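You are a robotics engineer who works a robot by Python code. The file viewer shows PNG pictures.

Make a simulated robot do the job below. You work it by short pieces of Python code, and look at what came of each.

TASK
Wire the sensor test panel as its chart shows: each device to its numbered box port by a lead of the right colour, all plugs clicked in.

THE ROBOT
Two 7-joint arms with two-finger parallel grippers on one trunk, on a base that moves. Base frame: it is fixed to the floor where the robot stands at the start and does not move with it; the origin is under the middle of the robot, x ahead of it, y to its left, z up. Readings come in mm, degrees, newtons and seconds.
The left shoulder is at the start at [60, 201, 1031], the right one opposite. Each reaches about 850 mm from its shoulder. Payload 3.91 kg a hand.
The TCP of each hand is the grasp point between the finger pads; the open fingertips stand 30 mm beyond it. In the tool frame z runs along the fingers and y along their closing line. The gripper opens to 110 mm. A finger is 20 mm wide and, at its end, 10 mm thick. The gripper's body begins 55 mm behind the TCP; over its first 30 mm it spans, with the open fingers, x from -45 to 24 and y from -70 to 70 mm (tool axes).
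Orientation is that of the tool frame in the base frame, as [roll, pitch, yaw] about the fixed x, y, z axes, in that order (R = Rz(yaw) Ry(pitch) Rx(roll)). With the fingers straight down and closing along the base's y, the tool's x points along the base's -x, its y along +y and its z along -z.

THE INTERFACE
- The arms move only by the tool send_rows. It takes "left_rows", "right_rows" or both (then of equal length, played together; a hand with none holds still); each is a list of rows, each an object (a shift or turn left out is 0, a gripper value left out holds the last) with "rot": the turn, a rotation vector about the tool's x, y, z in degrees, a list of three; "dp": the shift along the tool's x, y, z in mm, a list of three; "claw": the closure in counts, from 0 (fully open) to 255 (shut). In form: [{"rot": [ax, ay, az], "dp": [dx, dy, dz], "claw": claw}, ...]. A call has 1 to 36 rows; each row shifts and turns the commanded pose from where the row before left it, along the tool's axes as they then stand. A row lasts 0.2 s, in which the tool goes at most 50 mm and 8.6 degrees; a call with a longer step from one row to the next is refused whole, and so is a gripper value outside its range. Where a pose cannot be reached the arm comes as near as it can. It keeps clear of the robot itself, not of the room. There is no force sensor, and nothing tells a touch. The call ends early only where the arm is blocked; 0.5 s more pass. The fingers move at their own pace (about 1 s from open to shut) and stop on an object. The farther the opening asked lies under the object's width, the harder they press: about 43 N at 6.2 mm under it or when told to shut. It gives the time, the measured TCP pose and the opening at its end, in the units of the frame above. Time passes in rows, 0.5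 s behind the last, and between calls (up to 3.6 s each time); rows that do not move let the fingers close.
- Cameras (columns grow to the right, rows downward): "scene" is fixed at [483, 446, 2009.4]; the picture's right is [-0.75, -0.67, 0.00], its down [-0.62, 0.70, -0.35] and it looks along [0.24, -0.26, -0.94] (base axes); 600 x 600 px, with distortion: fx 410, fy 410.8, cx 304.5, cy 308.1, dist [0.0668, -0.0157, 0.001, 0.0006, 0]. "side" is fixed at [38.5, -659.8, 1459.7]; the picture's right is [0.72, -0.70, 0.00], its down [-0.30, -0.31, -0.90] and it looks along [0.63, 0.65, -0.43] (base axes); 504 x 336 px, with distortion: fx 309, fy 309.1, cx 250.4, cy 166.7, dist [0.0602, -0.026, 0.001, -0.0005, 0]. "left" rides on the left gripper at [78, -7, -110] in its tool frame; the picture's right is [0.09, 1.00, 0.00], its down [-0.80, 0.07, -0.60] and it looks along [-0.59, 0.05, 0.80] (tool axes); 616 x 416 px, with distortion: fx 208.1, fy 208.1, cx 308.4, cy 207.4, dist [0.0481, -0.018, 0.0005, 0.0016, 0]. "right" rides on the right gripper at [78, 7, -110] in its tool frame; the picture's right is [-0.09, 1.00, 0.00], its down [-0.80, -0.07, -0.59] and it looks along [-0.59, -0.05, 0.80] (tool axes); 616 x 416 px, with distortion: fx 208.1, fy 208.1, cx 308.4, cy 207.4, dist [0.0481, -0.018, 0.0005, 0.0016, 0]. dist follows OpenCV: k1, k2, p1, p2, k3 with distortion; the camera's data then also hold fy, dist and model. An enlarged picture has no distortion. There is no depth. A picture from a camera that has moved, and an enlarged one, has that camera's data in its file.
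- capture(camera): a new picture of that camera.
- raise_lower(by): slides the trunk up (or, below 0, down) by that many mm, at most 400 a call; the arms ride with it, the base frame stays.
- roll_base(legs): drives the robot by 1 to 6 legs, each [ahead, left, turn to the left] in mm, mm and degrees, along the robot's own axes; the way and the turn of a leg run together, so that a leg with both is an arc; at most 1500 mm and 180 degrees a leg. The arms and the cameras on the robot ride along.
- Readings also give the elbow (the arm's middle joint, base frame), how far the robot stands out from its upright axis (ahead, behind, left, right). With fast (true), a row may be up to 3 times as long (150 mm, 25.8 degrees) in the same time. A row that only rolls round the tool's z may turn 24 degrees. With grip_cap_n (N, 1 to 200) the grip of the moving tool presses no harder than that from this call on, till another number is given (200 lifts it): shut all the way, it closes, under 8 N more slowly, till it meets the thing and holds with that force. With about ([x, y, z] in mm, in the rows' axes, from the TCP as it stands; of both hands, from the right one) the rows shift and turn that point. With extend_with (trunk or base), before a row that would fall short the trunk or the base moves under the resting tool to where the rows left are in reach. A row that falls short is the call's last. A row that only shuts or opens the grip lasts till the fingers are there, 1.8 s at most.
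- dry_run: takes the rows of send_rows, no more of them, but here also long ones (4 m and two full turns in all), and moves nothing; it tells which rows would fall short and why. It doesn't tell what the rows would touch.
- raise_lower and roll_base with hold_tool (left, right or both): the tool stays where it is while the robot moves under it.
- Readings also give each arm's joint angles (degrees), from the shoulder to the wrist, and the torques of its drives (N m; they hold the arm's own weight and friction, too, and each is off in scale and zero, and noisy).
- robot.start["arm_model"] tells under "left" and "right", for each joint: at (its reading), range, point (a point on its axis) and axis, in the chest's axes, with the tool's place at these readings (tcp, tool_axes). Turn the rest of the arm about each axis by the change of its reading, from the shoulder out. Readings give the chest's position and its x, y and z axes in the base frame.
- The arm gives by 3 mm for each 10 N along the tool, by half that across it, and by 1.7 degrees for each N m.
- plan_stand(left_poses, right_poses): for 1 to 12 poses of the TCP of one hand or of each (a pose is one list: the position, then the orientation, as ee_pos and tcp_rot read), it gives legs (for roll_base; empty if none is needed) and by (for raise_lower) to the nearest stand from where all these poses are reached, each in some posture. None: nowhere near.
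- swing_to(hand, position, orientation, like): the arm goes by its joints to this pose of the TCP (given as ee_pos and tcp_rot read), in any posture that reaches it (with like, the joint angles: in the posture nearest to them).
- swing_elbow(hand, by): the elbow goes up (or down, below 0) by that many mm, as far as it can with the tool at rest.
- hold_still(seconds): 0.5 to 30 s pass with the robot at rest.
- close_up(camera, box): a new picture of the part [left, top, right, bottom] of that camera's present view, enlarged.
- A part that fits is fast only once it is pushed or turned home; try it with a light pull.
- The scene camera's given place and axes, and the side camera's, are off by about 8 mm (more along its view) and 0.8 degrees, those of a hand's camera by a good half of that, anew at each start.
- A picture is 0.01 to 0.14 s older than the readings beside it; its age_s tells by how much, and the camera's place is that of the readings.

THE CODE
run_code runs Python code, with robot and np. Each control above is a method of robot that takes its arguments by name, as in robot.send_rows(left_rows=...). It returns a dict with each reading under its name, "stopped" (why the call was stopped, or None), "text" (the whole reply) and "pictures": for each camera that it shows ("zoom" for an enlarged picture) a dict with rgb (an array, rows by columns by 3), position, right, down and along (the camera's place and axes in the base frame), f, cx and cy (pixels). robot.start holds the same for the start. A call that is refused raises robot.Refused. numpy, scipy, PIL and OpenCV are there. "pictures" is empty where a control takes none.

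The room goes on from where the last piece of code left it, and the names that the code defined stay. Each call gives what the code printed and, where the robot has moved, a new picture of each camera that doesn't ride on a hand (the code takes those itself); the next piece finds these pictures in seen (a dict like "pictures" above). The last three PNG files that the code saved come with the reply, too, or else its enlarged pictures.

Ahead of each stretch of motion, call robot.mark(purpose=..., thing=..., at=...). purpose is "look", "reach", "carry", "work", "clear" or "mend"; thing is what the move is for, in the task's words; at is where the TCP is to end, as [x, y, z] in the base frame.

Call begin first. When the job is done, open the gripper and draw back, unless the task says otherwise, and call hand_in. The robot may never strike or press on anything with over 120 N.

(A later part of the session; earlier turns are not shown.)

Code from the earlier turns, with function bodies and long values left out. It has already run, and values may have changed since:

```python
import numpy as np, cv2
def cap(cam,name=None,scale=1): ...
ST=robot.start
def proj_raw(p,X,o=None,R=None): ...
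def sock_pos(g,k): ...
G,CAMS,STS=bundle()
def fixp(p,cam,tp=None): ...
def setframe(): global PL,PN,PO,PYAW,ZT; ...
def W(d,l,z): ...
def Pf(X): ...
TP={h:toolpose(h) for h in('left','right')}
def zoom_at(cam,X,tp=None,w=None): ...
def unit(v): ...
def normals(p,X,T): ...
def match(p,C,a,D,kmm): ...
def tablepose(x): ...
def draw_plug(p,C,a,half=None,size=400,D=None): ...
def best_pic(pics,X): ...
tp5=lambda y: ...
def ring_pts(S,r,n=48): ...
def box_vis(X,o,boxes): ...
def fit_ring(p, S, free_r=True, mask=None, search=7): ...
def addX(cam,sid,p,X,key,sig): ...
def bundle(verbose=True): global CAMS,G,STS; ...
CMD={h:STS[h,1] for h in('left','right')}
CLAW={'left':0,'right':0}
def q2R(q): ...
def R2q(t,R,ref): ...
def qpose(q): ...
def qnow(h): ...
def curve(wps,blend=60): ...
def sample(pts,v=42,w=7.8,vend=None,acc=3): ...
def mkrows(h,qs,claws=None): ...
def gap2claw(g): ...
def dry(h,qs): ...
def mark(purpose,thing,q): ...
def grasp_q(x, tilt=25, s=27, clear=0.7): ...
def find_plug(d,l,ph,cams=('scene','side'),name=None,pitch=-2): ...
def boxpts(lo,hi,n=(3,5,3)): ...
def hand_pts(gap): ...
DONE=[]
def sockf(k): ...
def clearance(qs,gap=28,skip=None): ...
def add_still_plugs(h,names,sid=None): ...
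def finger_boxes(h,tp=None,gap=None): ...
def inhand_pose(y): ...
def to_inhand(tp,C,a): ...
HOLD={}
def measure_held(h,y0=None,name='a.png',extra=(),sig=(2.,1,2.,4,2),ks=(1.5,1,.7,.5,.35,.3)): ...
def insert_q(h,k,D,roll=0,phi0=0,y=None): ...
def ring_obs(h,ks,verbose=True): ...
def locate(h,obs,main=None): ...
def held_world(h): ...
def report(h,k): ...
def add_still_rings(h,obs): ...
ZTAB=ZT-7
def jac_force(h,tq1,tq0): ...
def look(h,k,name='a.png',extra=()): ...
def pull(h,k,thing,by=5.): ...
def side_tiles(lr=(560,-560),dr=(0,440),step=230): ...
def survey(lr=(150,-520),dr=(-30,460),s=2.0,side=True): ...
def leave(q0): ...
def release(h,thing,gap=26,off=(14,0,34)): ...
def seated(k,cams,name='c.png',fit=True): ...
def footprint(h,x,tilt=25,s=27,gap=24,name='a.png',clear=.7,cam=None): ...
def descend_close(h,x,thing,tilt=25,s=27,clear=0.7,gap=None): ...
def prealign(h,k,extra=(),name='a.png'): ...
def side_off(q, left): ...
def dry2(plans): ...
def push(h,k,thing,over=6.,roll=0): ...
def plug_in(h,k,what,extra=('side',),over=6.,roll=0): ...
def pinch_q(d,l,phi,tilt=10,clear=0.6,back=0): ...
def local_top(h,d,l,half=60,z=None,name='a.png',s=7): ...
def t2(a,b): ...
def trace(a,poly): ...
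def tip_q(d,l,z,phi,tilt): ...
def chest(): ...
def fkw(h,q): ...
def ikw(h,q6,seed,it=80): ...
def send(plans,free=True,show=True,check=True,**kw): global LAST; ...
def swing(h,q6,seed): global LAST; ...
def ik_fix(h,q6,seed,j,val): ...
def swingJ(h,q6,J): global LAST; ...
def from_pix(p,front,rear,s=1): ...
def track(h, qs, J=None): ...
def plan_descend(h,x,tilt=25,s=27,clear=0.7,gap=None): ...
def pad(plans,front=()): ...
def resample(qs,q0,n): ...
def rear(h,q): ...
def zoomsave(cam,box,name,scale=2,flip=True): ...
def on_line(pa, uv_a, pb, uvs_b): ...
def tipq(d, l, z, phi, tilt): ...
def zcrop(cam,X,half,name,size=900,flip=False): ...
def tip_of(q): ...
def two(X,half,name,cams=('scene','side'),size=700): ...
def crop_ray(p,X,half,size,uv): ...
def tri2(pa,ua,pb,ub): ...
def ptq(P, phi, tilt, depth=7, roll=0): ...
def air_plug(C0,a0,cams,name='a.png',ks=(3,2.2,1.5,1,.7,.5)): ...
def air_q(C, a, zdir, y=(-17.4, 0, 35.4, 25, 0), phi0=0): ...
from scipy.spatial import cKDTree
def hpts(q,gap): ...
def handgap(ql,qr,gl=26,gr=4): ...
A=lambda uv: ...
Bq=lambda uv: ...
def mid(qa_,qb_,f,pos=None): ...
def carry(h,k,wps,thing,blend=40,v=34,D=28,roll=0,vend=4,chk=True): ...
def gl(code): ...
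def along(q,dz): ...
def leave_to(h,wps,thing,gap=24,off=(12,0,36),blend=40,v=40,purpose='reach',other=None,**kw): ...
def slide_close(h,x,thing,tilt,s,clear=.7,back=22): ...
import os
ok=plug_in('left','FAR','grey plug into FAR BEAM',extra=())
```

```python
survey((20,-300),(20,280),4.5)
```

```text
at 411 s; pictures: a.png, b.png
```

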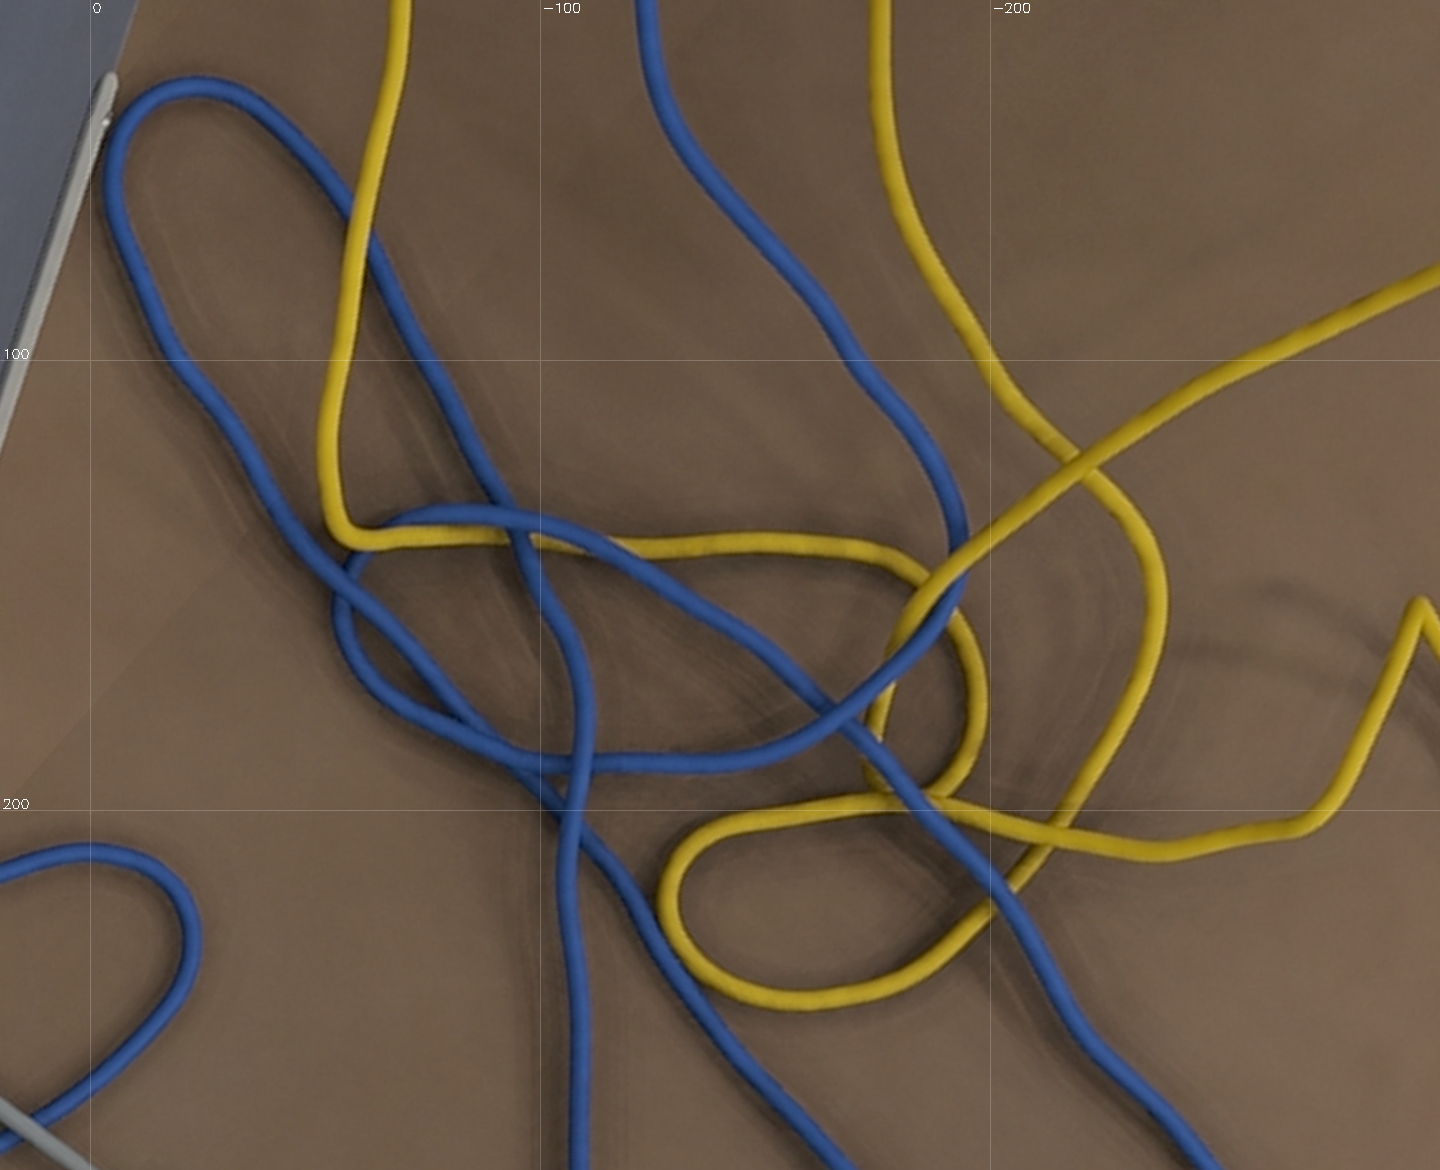

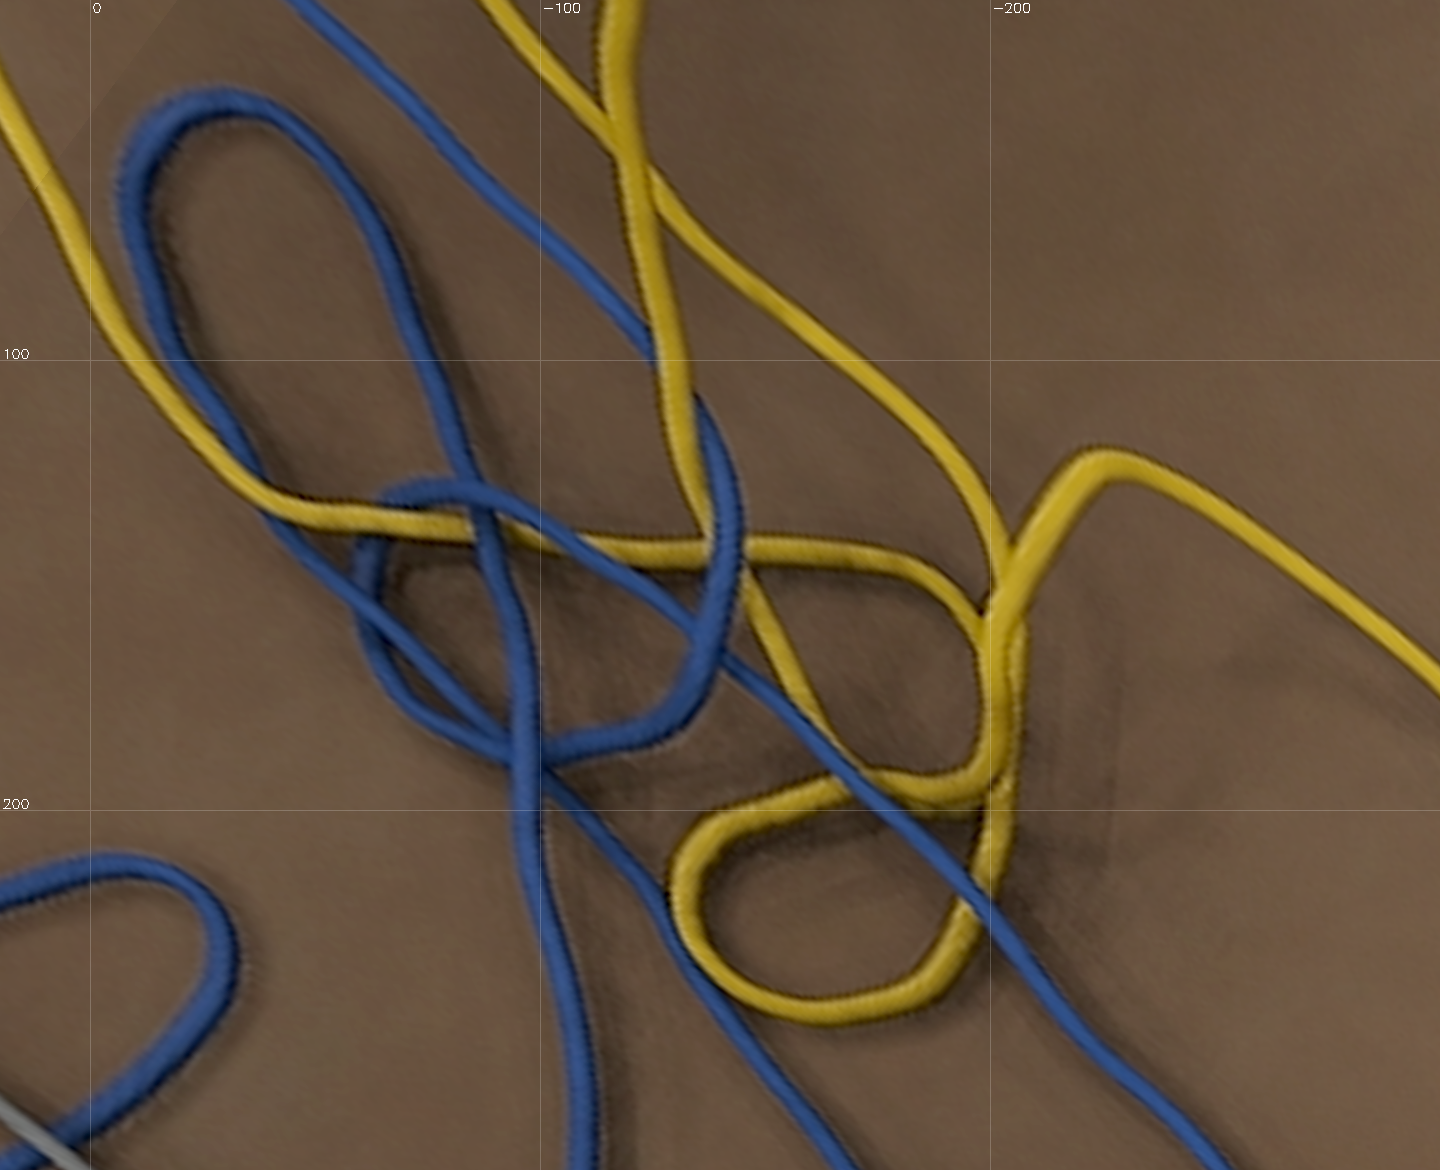

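```python
xB1b=find_plug(312,-193,-140,name='a.png')
xB1a=find_plug(340,-112,-178,name='b.png')
xG3a=find_plug(311,-34,-134,name='c.png')
h='right'
CMD[h]=TP[h];q0=qnow(h)
qg=grasp_q(xB1b,28,27);qp=along(qg,-55);print(qg,qp)
wp=[q0,q0+[12,0,36,0,0,0],[120,-320,1075,-25,28,0],[250,-230,985,-110,28,0],qp]
qs=list(sample(curve(wp,blend=[18,60,60]),v=40));print(len(qs),clearance(qs[3:],24))
print(dry(h,qs+[qg]));print(np.round(track(h,qs+[qg]))[::3])
```

```text
plug [ 313.  -193.1  806.1 -142.8   -1. ] {'n': 211, 'med': 0.2308332695679627, 'good': 201}
plug [ 337.8 -111.1  806.1 -177.4   -0.8] {'n': 215, 'med': 0.2995674067339479, 'good': 189}
plug [ 307.3  -30.2  806.1 -131.6   -2. ] {'n': 201, 'med': 0.30286105234024485, 'good': 173}
[ 299.19 -182.62  830.38 -142.8    28.      0.  ] [ 278.63 -167.    878.94 -142.8    28.      0.  ]
22 {'fing-panel': (65.9, 0), 'fing-table': (48.9, 18), 'dome': (90.9, 0), 'plugs': (42.8, 0), 'body-panel': (76.2, 0), 'body-table': (116.9, 18)}
every row is in reach
[[-19.  38. -43.  72.  18.  45. -25.]
 [-36.  32. -59.  82.  10.  45.  -3.]
 [-51.  38. -75.  91.   7.  45.  23.]
 [-59.  49. -83.  95.  11.  50.  45.]
 [-61.  59. -88.  97.  16.  59.  64.]
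 [-61.  68. -89.  98.  22.  69.  83.]
 [-59.  76. -86.  98.  31.  76. 102.]
 [-58.  82. -82.  98.  39.  79. 116.]]
at 411 s; pictures: scene, side, a.png, b.png, c.png
```

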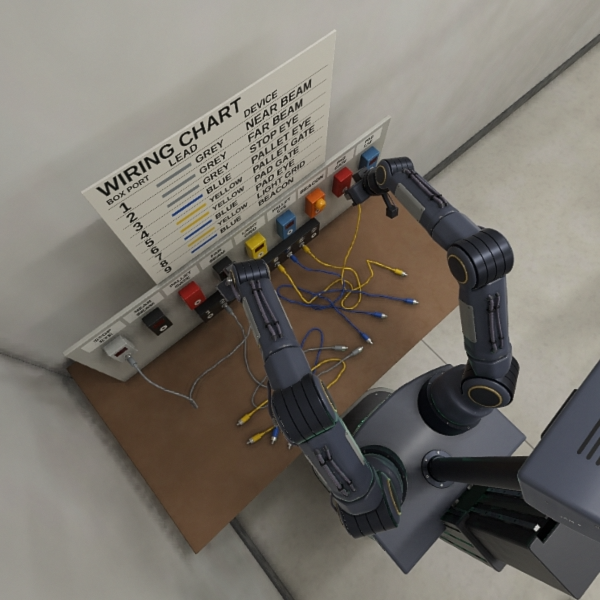

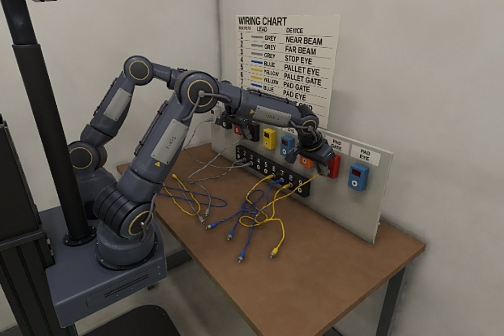

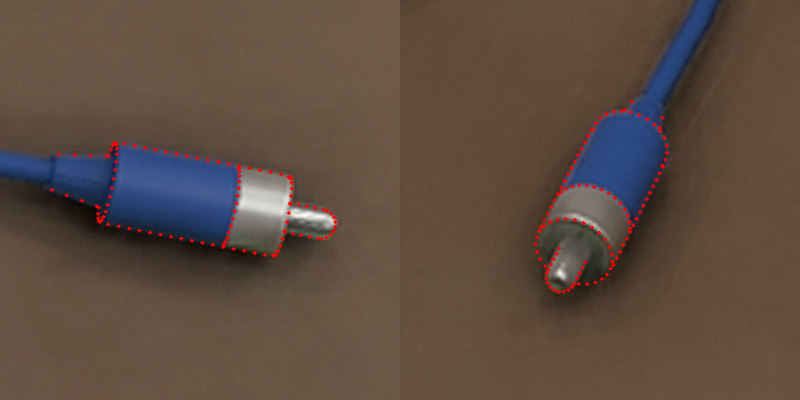

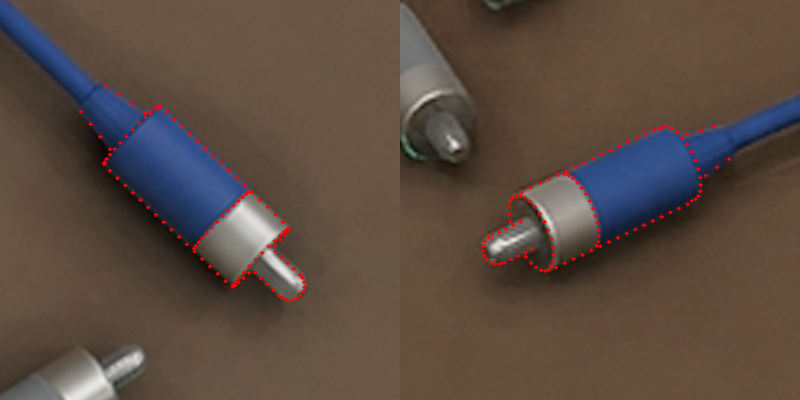

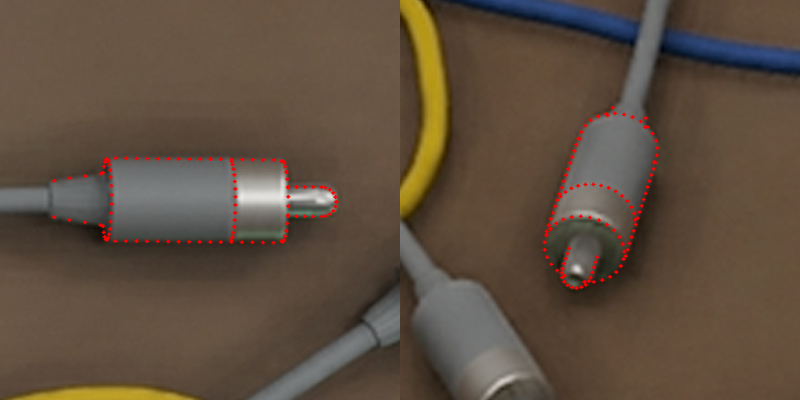

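```python
for tl in (25,28,32):
    y=to_inhand(qpose(grasp_q(xB1b,tl,27)),*tablepose(xB1b));print(tl,np.round(y,1),clearance([insert_q('right','9',0,y=y)],24))
leave_to('right',[[120,-320,1075,-25,28,0],[250,-230,985,-110,28,0],qp],'blue lead plug for port 9',blend=60)
xB1b=find_plug(*xB1b[[0,1,3]],cams=('right',),name='a.png')
footprint('right',xB1b,28,27,name='b.png')
```

```text
25 [-17.3  -0.   35.5  26.   -0. ] {'fing-panel': (9.0, 0), 'fing-table': (68.0, 0), 'dome': (12.9, 0), 'plugs': (18.5, 0), 'body-panel': (17.4, 0), 'body-table': (137.8, 0)}
28 [-17.   -0.   36.9  29.   -0. ] {'fing-panel': (9.4, 0), 'fing-table': (68.0, 0), 'dome': (20.0, 0), 'plugs': (18.1, 0), 'body-panel': (23.2, 0), 'body-table': (133.6, 0)}
32 [-16.4   0.   38.7  33.   -0. ] {'fing-panel': (10.1, 0), 'fing-table': (68.0, 0), 'dome': (29.8, 0), 'plugs': (17.6, 0), 'body-panel': (30.9, 0), 'body-table': (123.7, 0)}
23 {'fing-panel': (46.6, 0), 'fing-table': (48.9, 19), 'dome': (78.9, 0), 'plugs': (30.8, 0), 'body-panel': (59.3, 0), 'body-table': (116.9, 19)}
right t 416.2 rows 23 q [ 278.6 -167.   878.9 -142.8   28.     0. ] err [ 3.6  0.7  1.9  0.3  0.2 -0.3] gap 24.3 J [-58  81 -82  99  39  79 115]
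plug [ 312.4 -193.9  804.8 -142.7   -1. ] {'n': 92, 'med': 0.45995059350614553, 'good': 65}
at 416 s; pictures: scene, side, a.png, b.png
```

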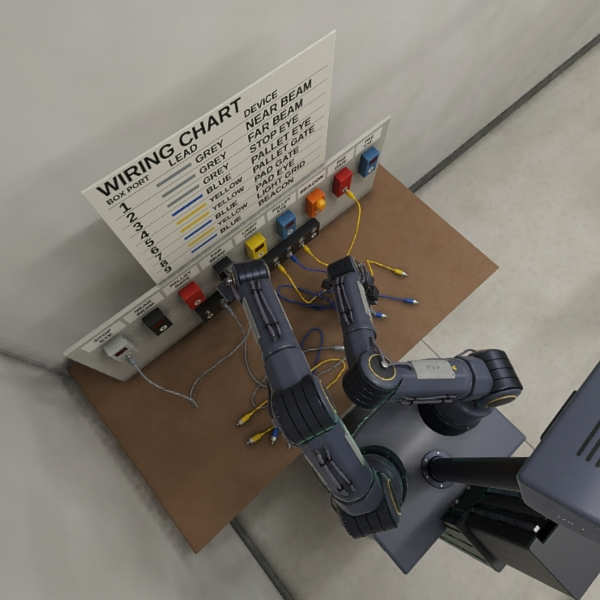

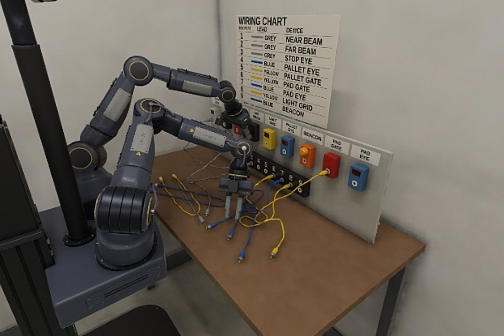

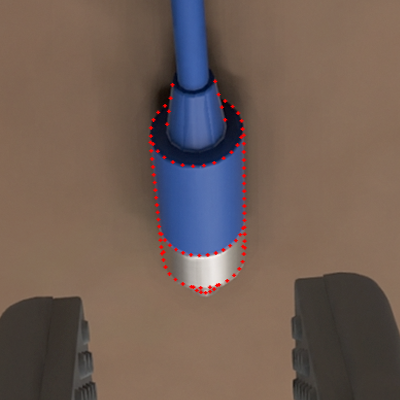

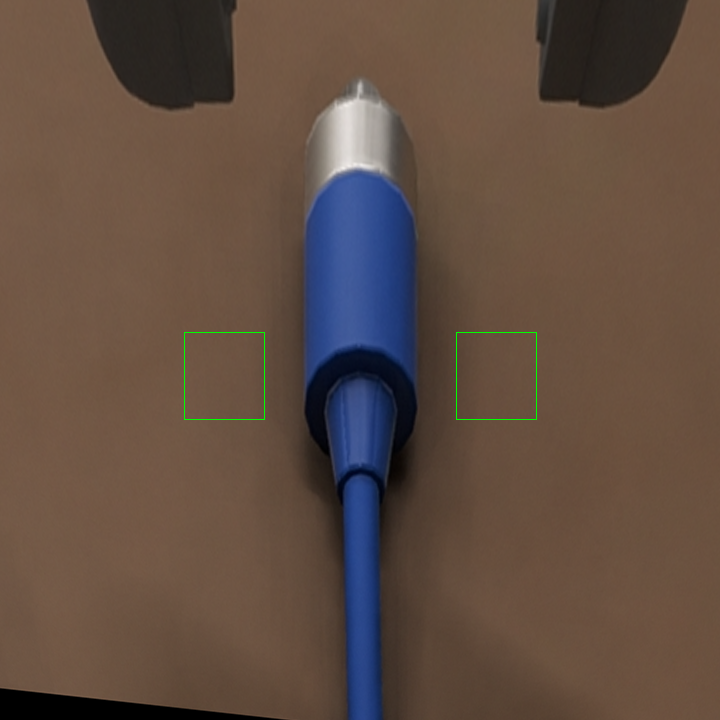

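```python
slide_close('right',xB1b,'blue lead plug for port 9',28,27)
y,im=measure_held('right',extra=('side',),ks=(2.5,1.5,1,.7,.5,.35,.3),name='a.png')
# 3D course of the yellow strand that hangs from PAD GATE
two(W(120,-240,880),170,'b.png',('scene','side'))
```

```text
{'fing-panel': (236.3, 0), 'fing-table': (0.3, 4), 'dome': (150.2, 1), 'plugs': (102.2, 2), 'body-panel': (143.3, 0), 'body-table': (68.3, 4)}
right t 419.2 rows 6 q [ 298.6 -183.5  830.4 -142.7   28.     0. ] err [ 1.9  0.7  0.8  0.1  0.5 -0.4] gap 12.1 J [-56  85 -78 104  43  72 112]
held [-15.49  -0.29  37.43  29.49  -0.69] change [ 0.89 -0.29 -0.55  0.53 -0.69] {'n': 140, 'med': 0.35525642227348, 'good': 114}
at 419 s; pictures: scene, side, a.png, b.png
```

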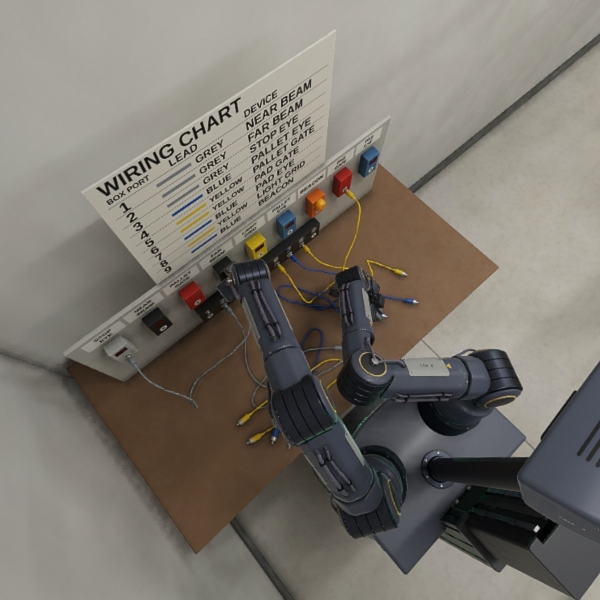

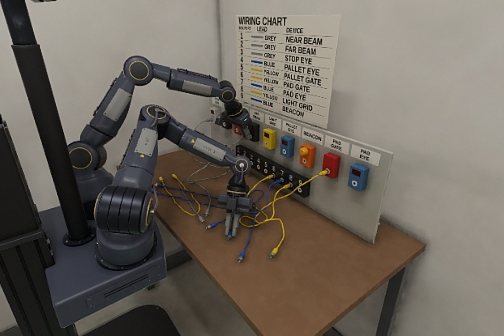

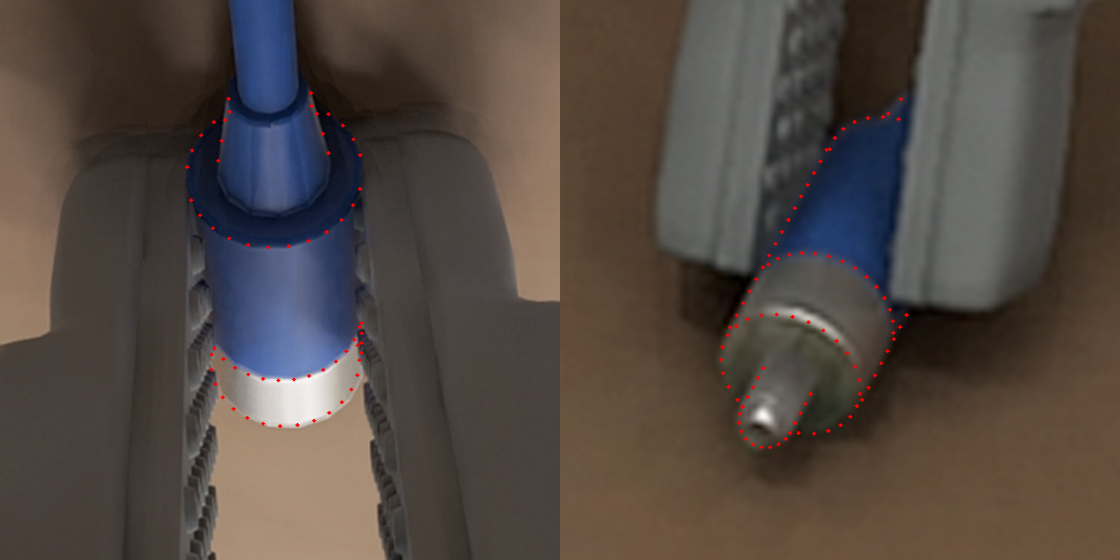

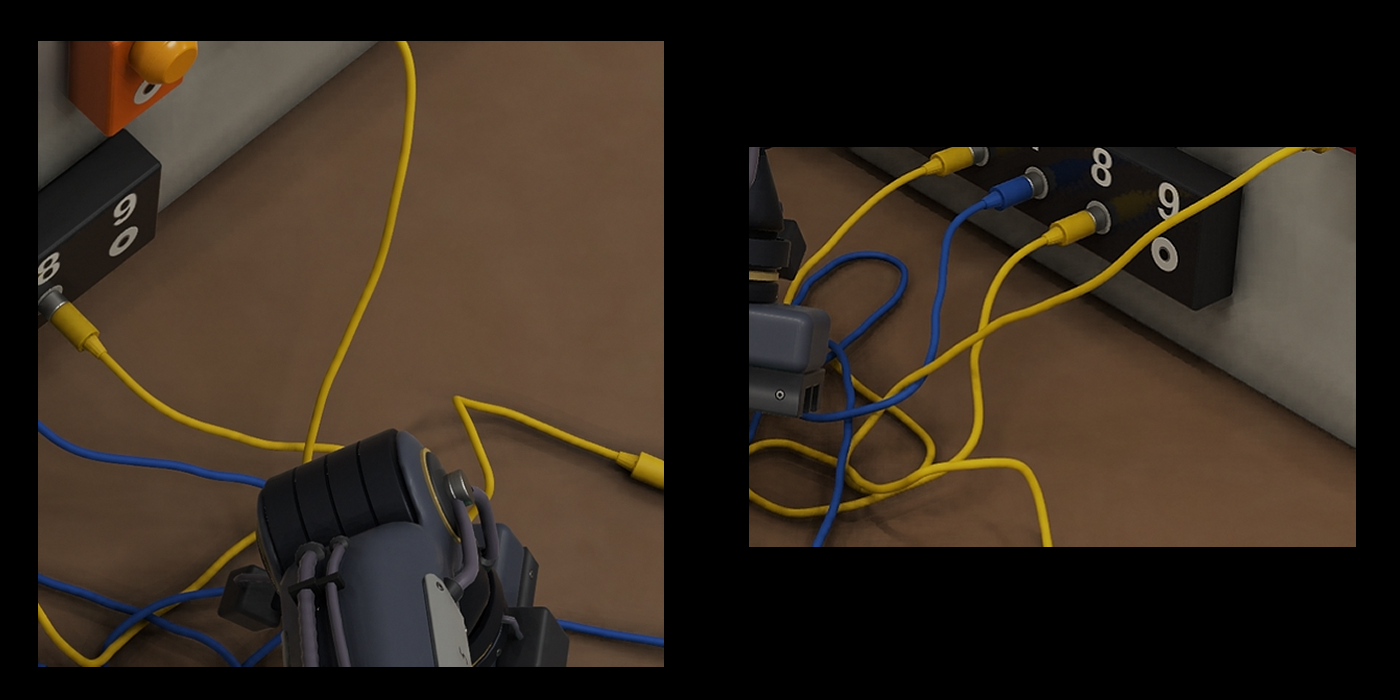

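```python
ps_=cap('scene','t.png',1);pd_=cap('side','t.png',1);os.remove('t.png')
CS=np.array(zoom_at('scene',W(100,-200,ZT),None)['position']);CD=np.array(zoom_at('side',W(100,-200,ZT),None)['position']);print(Pf(CS),Pf(CD))
def tri_top(A,B,z=None):
    z=ZT-3 if z is None else z
    B=np.array(B,float);B=np.vstack([np.linspace(B[i],B[i+1],40) for i in range(len(B)-1)]);out=[]
    for a in A:
        v=unit(W(a[0],a[1],z)-CS);best=None
        for b in B:
            v2=unit(W(b[0],b[1],z)-CD);n=unit(np.cross(v,v2));e=abs((CD-CS)@n)
            if best is None or e<best[0]:
                s=np.linalg.lstsq(np.stack([v,-v2],1),CD-CS,rcond=None)[0];best=(e,CS+v*s[0])
        out.append(np.r_[Pf(best[1])-[0,0,ZTAB],best[0]])
    return np.array(out)
Y2s=tri_top([(175,-175),(160,-181),(145,-192),(123,-220),(107,-245),(90,-280),(75,-310),(45,-358),(15,-395)],[(190,-168),(160,-150),(130,-136),(100,-130),(60,-121),(0,-118),(-60,-115),(-150,-110)])
print(np.round(Y2s))
print(np.round(tri_top([(50,-131),(100,-172),(125,-189),(145,-193),(165,-183),(185,-155)],[(-30,-10),(20,-45),(100,-128),(125,-140),(145,-142),(175,-133),(185,-110)])))
print(sockf('PDG')-[0,0,ZTAB])
```

```text
[ 458.1   266.97 1995.73] [ 769.61 -892.6  1459.29]
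[[ 179. -169.   19.    0.]
 [ 167. -171.   30.    0.]
 [ 155. -177.   42.    0.]
 [ 140. -195.   64.    0.]
 [ 130. -212.   82.    0.]
 [ 120. -235.  103.    0.]
 [ 112. -254.  120.    0.]
 [  95. -283.  147.    1.]
 [  76. -304.  167.    2.]]
[[  71. -111.   65.    0.]
 [ 117. -152.   59.    0.]
 [ 137. -172.   49.    0.]
 [ 155. -179.   40.    0.]
 [ 172. -173.   31.    0.]
 [ 188. -150.   19.    0.]]
[   0.04 -314.96  200.15]
at 419 s; pictures: 1267_zoom.png, 1268_zoom.png
```

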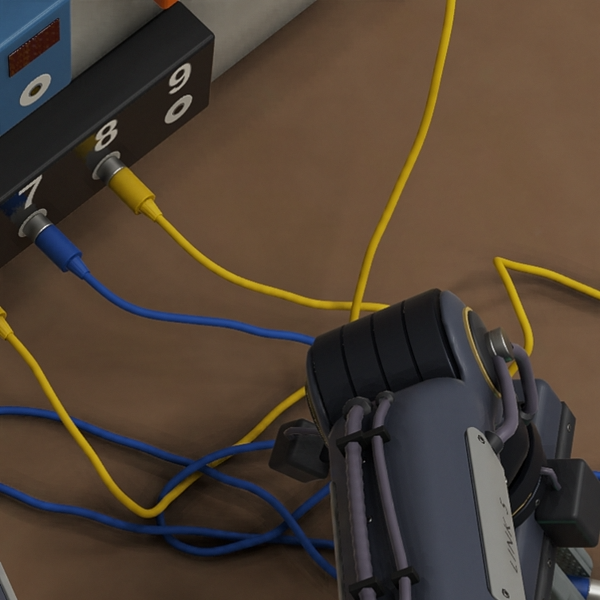

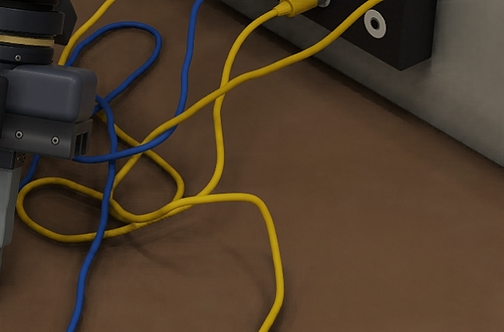

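```python
for h in ('left','right'): CMD[h]=TP[h]
for rl in (-15,0,15):
    q=insert_q('right','9',0,roll=rl);print(rl,np.round(q,1),np.round(Pf(qpose(q)[0]-qpose(q)[1][:,2]*200)),clearance([q],24))
def cordgap(qs,P,gap=14):
    P=np.array(P)[:,:3];P=np.vstack([np.linspace(P[i],P[i+1],10) for i in range(len(P)-1)]);X=np.array([W(p[0],p[1],p[2]+ZTAB) for p in P]);T=cKDTree(X)
    return np.round([T.query(hpts(q,gap))[0].min() for q in qs])
for rl in (-15,0,15):
    qi=insert_q('right','9',28,roll=rl);print(rl,cordgap([qi,insert_q('right','9',0,roll=rl)],Y2s))
q0=qnow('left');qgL=grasp_q(xG3a,26,27);qpL=along(qgL,-55)
wp=[q0,q0+[12,0,36,0,0,0],[130,95,1075,-25,26,0],[250,20,985,-105,26,0],qpL]
qsL=[q0]+list(sample(curve(wp,blend=[18,60,60]),v=40));print(len(qsL),clearance(qsL[3:],24))
print(dry('left',qsL+[qgL]));print(np.round(track('left',qsL+[qgL]))[::3])
```

```text
-15 [  31.9 -193.6  898.     9.    28.2  -17.1] [ 130. -150. 1066.] {'fing-panel': (8.2, 0), 'fing-table': (63.5, 0), 'dome': (20.6, 0), 'plugs': (12.6, 0), 'body-panel': (22.6, 0), 'body-table': (115.6, 0)}
0 [  31.9 -200.1  898.9    0.7   29.5    0. ] [ 130. -201. 1073.] {'fing-panel': (8.2, 0), 'fing-table': (69.0, 0), 'dome': (19.7, 0), 'plugs': (18.8, 0), 'body-panel': (22.6, 0), 'body-table': (133.5, 0)}
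15 [  31.9 -206.5  898.    -7.7   28.6   17.1] [ 130. -253. 1066.] {'fing-panel': (8.2, 0), 'fing-table': (63.5, 0), 'dome': (19.6, 0), 'plugs': (14.2, 0), 'body-panel': (22.6, 0), 'body-table': (115.2, 0)}
-15 [25. 32.]
0 [ 6. 14.]
15 [2. 4.]
21 {'fing-panel': (49.4, 0), 'fing-table': (49.8, 17), 'dome': (252.4, 14), 'plugs': (31.2, 0), 'body-panel': (56.8, 0), 'body-table': (119.6, 17)}
every row is in reach
[[-24.  44. -11.  67. -24.  50.  25.]
 [-25.  35.  -7.  75. -23.  52.  17.]
 [-18.  26.   2.  88. -18.  49.  -6.]
 [-10.  25.  12.  93. -11.  48. -31.]
 [ -4.  28.  20.  96.  -8.  51. -53.]
 [ -1.  34.  26.  97.  -9.  54. -72.]
 [ -0.  45.  28.  98. -15.  54. -88.]
 [ -3.  56.  25. 100. -21.  45. -91.]]
at 419 s; pictures: scene, side
```

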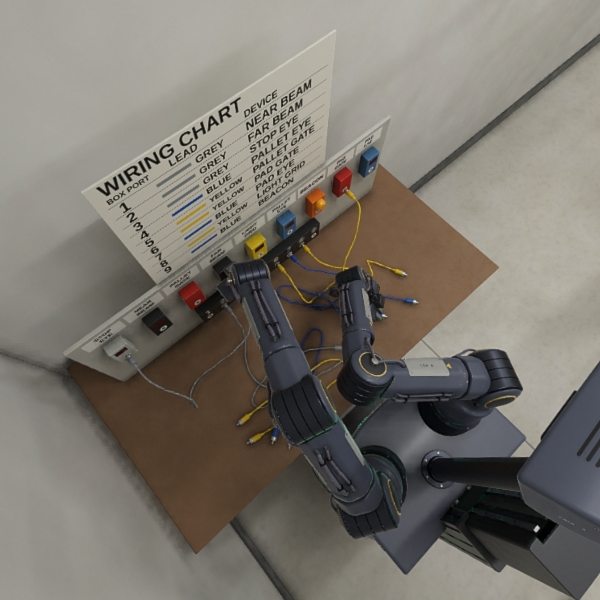

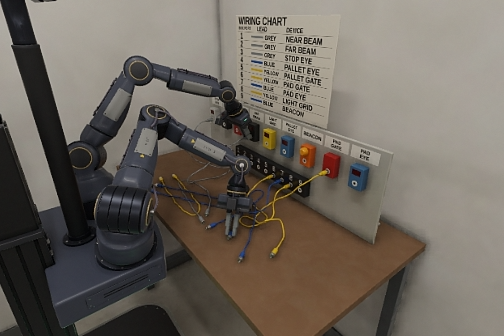

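```python
q0=qnow('right');qi=insert_q('right','9',28,roll=-12)
wp=[q0,[285,-195,880,-130,28,0],[220,-222,935,-70,28,-3],[135,-200,962,-10,28,-12],qi+[12,0,22,0,0,0],qi]
qsR=list(sample(curve(wp,blend=[30,45,40,15]),v=30,vend=4));print(len(qsR),clearance(qsR[3:],14));print(cordgap(qsR,Y2s))
qL=[qnow('left')]*9+qsL
pl=pad({'right':(qsR,[None]*len(qsR)),'left':(qL,[None]*9+[gap2claw(24)]+[None]*(len(qsL)-1))})
print([round(handgap(a,b,24,14)) for a,b in zip(pl['left'][0],pl['right'][0])])
assert min(handgap(a,b,24,14) for a,b in zip(pl['left'][0],pl['right'][0]))>50 and cordgap(qsR,Y2s).min()>8
mark('carry','blue lead plug to port 9',qi)
send(pl,free=True);CLAW['left']=gap2claw(24)
o=prealign('right','9',extra=('side',),name='c.png')
survey((420,-400),(-30,460),1.8)
```

```text
23 {'fing-panel': (36.2, 19), 'fing-table': (57.6, 0), 'dome': (41.9, 19), 'plugs': (21.7, 19), 'body-panel': (50.6, 19), 'body-table': (119.8, 19)}
[68. 76. 76. 76. 78. 81. 86. 89. 85. 78. 70. 60. 51. 44. 41. 40. 35. 29. 24. 34. 39. 26. 20.]
[151, 147, 140, 137, 135, 134, 136, 140, 142, 145, 147, 144, 131, 126, 122, 117, 116, 120, 127, 132, 136, 137, 131, 123, 120, 117, 115, 109, 110, 111]
right t 426.2 rows 30 q [  59.9 -194.9  898.3    7.4   28.6  -13.7] err [ 1.9 -1.2  0.5 -0.4  0.1  0.3] gap 12.2 J [-34  52 -45  90   4  19  -1]
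left t 426.2 rows 30 q [ 280.6   -0.   880.  -131.6   26.     0. ] err [ 2.2 -1.5  1.2  0.1  0.3 -0. ] gap 24.8 J [ -1  50  28  98 -18  53 -93]
rings [('9', np.float64(9.42), 34)]
locate: shift (d,l,z) [ 0.83 -0.16  0.27] rot [-0.  0. -0.] rms 0.5
held [-15.66  -0.39  38.63  29.38  -0.84] change [-0.18 -0.1   1.2  -0.11 -0.15] {'n': 93, 'med': 0.6590123774677087, 'good': 63}
face (d,l,z) [29.17 -1.19 -0.36] tip [19.97 -1.24 -0.34] yaw -0.3 pitch 0.2
at 426 s; pictures: scene, side, c.png, a.png, b.png
```

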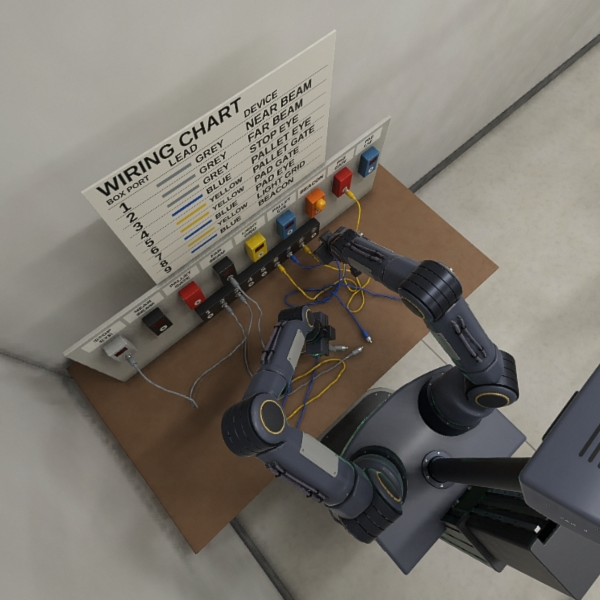

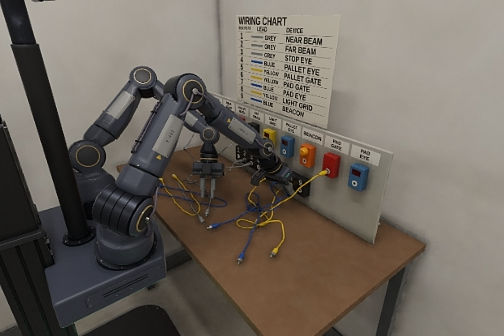

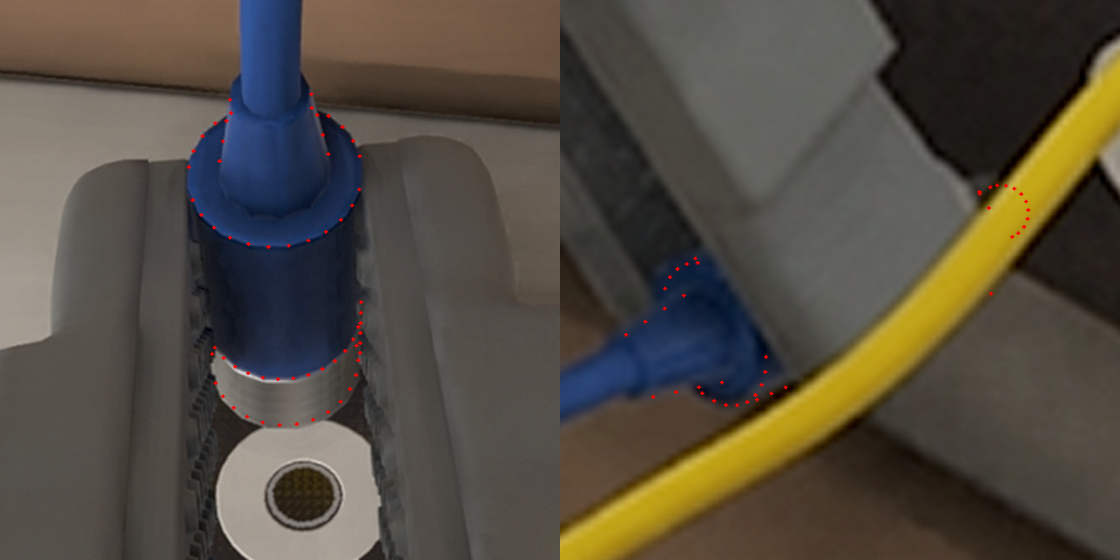

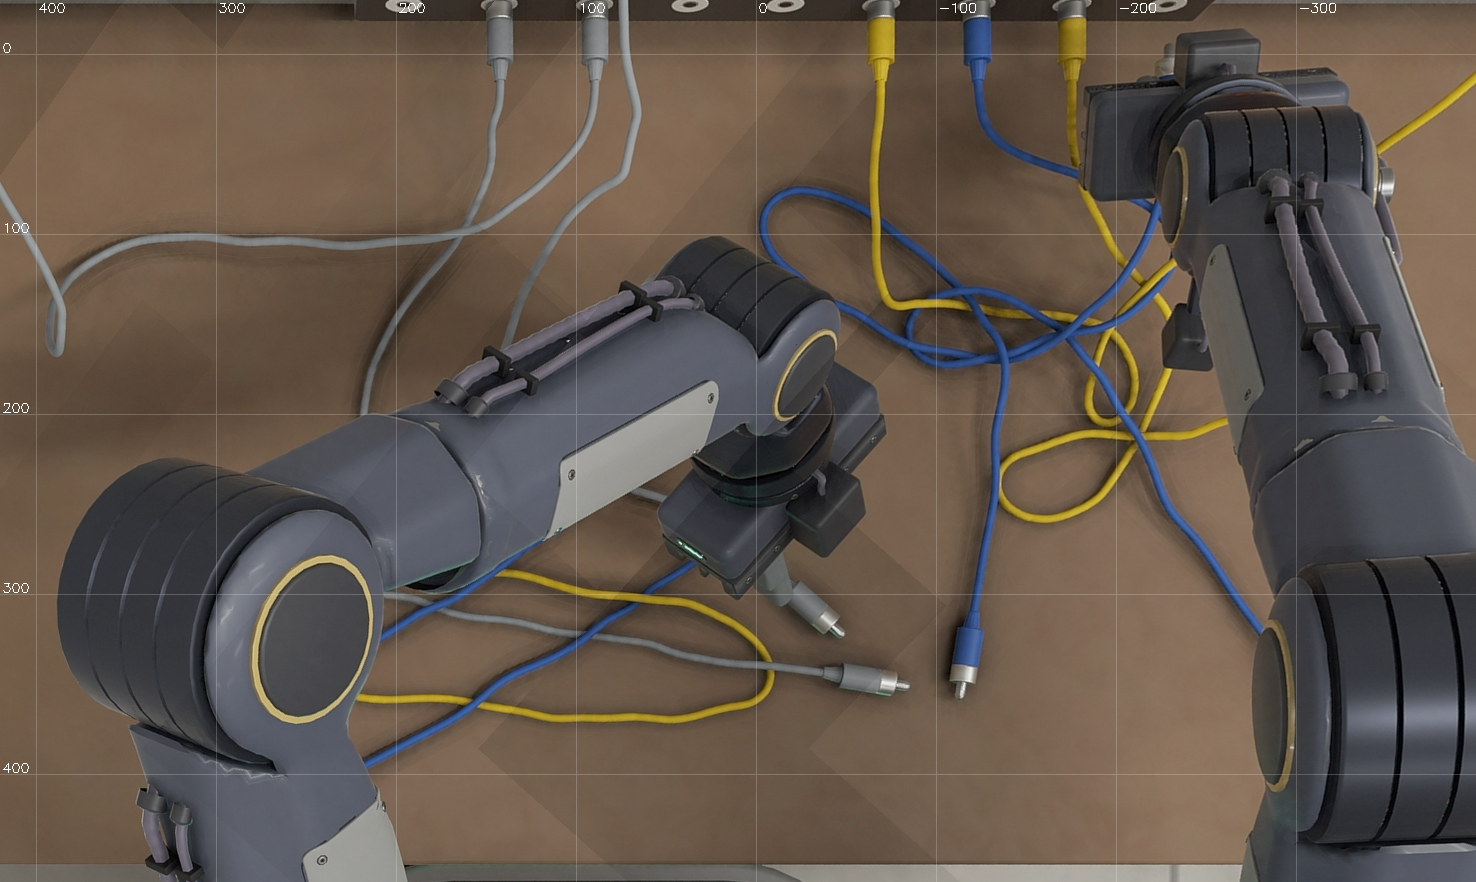

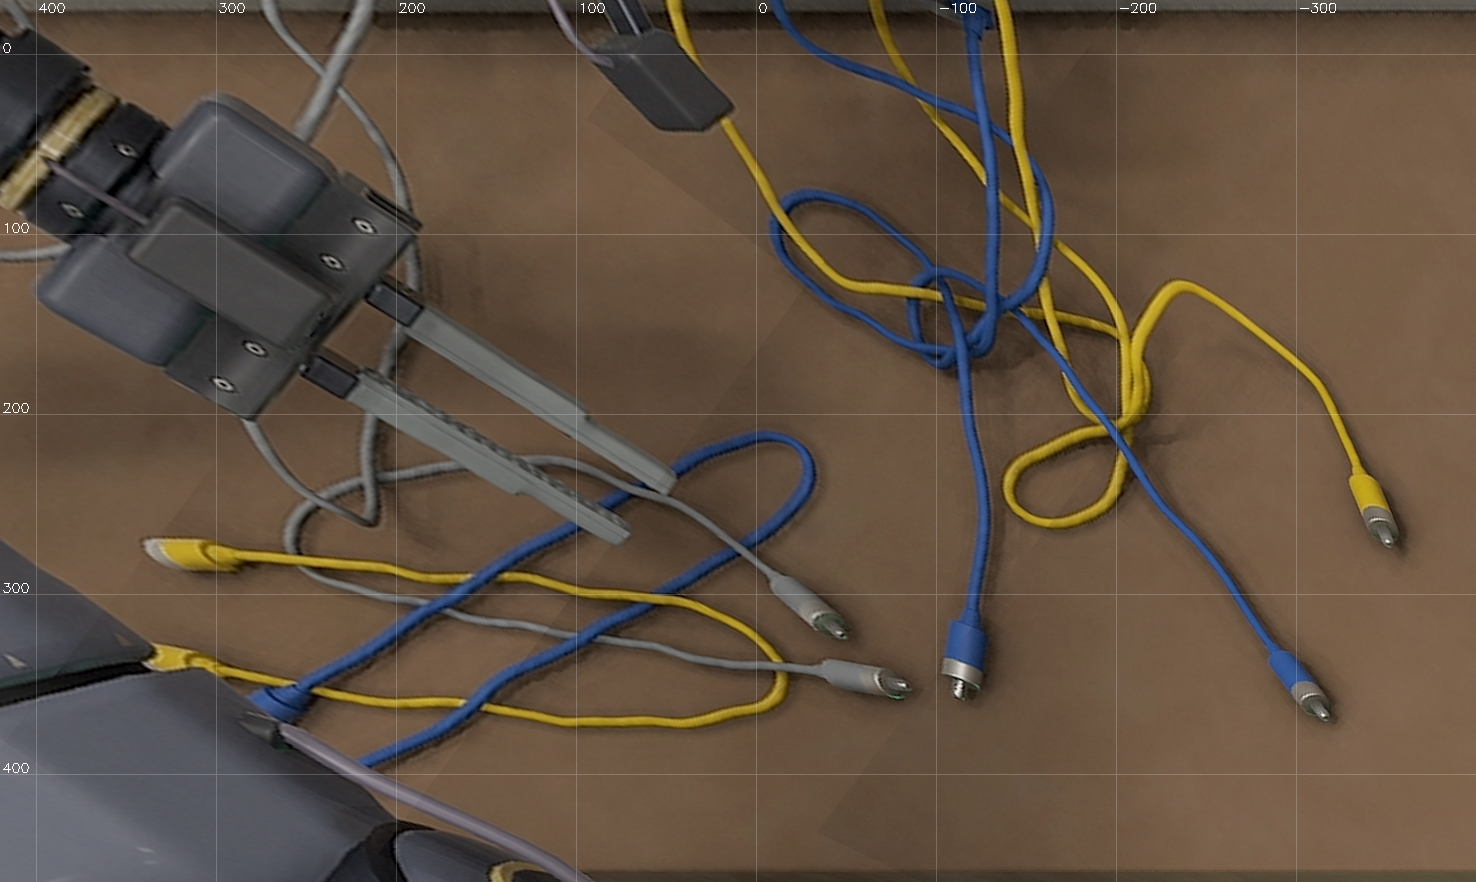

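```python
HOLD['right']=np.array([-15.49,-0.29,37.43,29.49,-0.69])
obs=ring_obs('right',['9','5','4','BEAC','PLE','LIGHT','PDE'],verbose=False);print('rings',[(o[0],round(o[3],2),o[4]) for o in obs])
locate('right',obs,'9');y,im=measure_held('right',name='a.png');f=report('right','9')
cap('right','b.png',2);None
```

```text
rings [('9', np.float64(9.46), 34), ('PDE', np.float64(9.36), 44)]
locate: shift (d,l,z) [0.85 0.17 0.32] rot [ 0.03 -0.06 -0.1 ] rms 0.53
held [-15.61  -0.32  37.67  28.58  -0.73] change [-0.12 -0.03  0.24 -0.91 -0.04] {'n': 62, 'med': 0.44807112010071476, 'good': 47}
face (d,l,z) [30.52 -0.84  0.76] tip [21.33 -0.86  0.92] yaw -0.1 pitch 1.0
at 426 s; pictures: a.png, b.png
```

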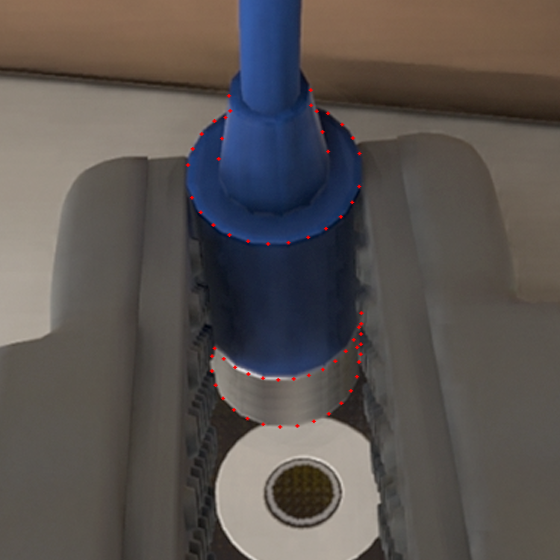

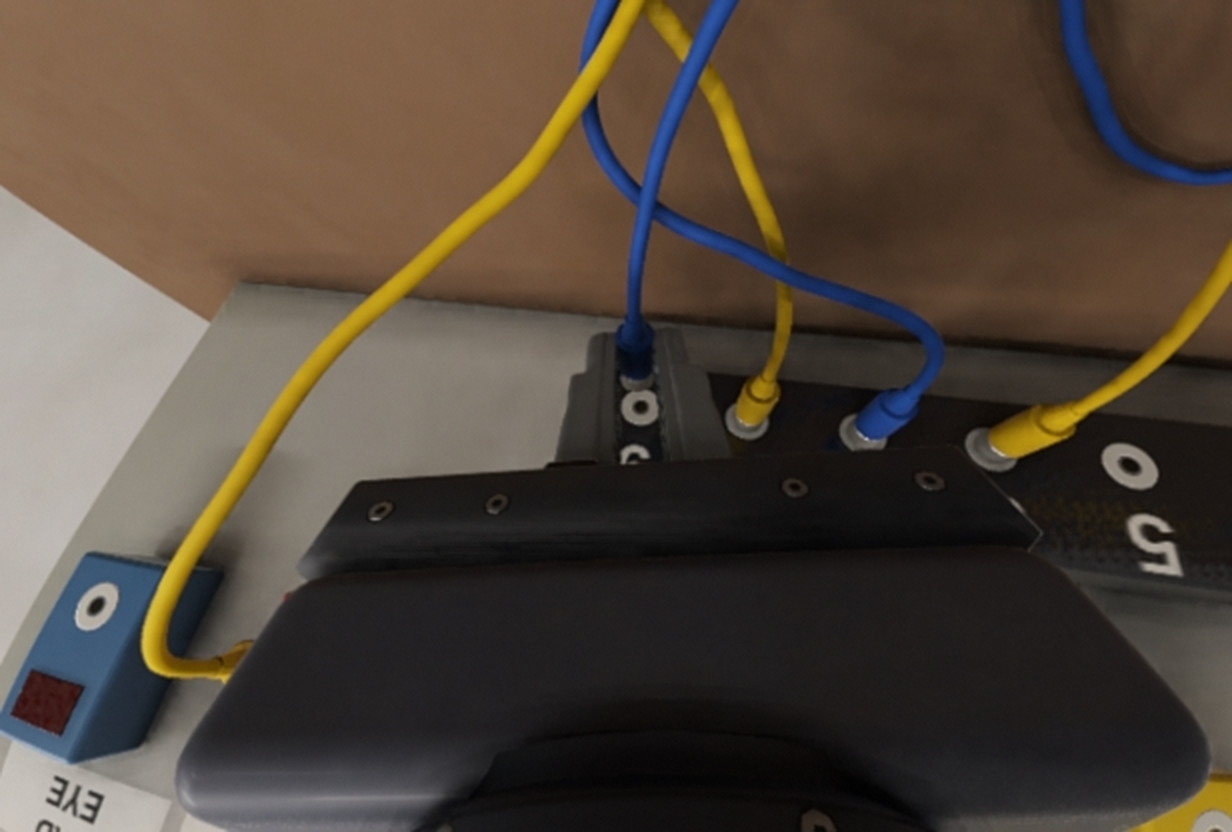

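```python
def rings_free(h,ks):
    out=[];base=fixp(ST['pictures'][h],h,TP[h])
    for k in ks:
        S=sock_pos(G,k);u=proj_raw(base,S)[0]
        if (S-base['position'])@base['along']<30 or not(20<u[0]<596 and 15<u[1]<400): continue
        p=zoom_at(h,S,TP[h]);p['boxes']=[]
        f=fit_ring(p,S,search=4.2)
        if f is not None and f[2]>=30 and abs(f[1]-9.5)<.35: out.append((k,p,f[0],f[1],f[2]))
    return out
def look2(h,k,ks,name='c.png',extra=()):
    obs=rings_free(h,ks);print('rings',[o[0] for o in obs])
    if len(obs)>=2: locate(h,obs)
    y,im=measure_held(h,name=name,extra=extra);return report(h,k)
def plug_in2(h,k,what,ks,extra=(),over=6.,roll=0):
    push(h,k,what,over,roll)
    f=look2(h,k,ks,extra=extra)
    if abs(f[0])>1.6 or np.abs(f[1:]).max()>1.3: print('NOT HOME');return False
    pull(h,k,'light pull: '+what,over+3)
    f2=look2(h,k,ks,extra=extra)
    ok=f2[0]-f[0]<1.0 and f2[0]<1.6
    print('HOLDS' if ok else 'CAME OUT')
    if ok and k not in DONE: DONE.append(k)
    return ok
o=[x for x in ring_obs('right',['9'],verbose=False)]+rings_free('right',['5','PDE']);print([(x[0],round(x[3],2)) for x in o])
locate('right',o,'9');f=report('right','9')
ok=plug_in2('right','9','blue plug into port 9',['5','PDE'],roll=-12);print(ok,DONE)
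```

```text
[('9', np.float64(9.5)), ('5', np.float64(9.55)), ('PDE', np.float64(9.45))]
locate: shift (d,l,z) [0.04 0.05 0.19] rot [ 0.04  0.11 -0.04] rms 0.51
face (d,l,z) [30.61 -0.8   0.88] tip [21.41 -0.83  1.02] yaw -0.2 pitch 0.9
right t 427.9 rows 7 q [  25.7 -194.8  899.     7.2   27.7  -13.6] err [ 5.   0.6  0.9  0.1 -0.5 -0.1] gap 12.2 J [-30  56 -43  80   4  26  -1]
force by torques (n,l,z) [11.4 -0.6  1.1]
rings []
held [-15.52  -0.34  38.03  29.12  -0.82] change [ 0.09 -0.02  0.35  0.54 -0.08] {'n': 57, 'med': 0.3605733047966848, 'good': 51}
face (d,l,z) [-2.45  0.27  0.1 ] tip [-11.65   0.24  -0.04] yaw -0.2 pitch -0.9
NOT HOME
False ['7', '2', '3', 'STOP', '8', '6', 'PDG', 'FAR']
at 428 s; pictures: scene, side, c.png
```

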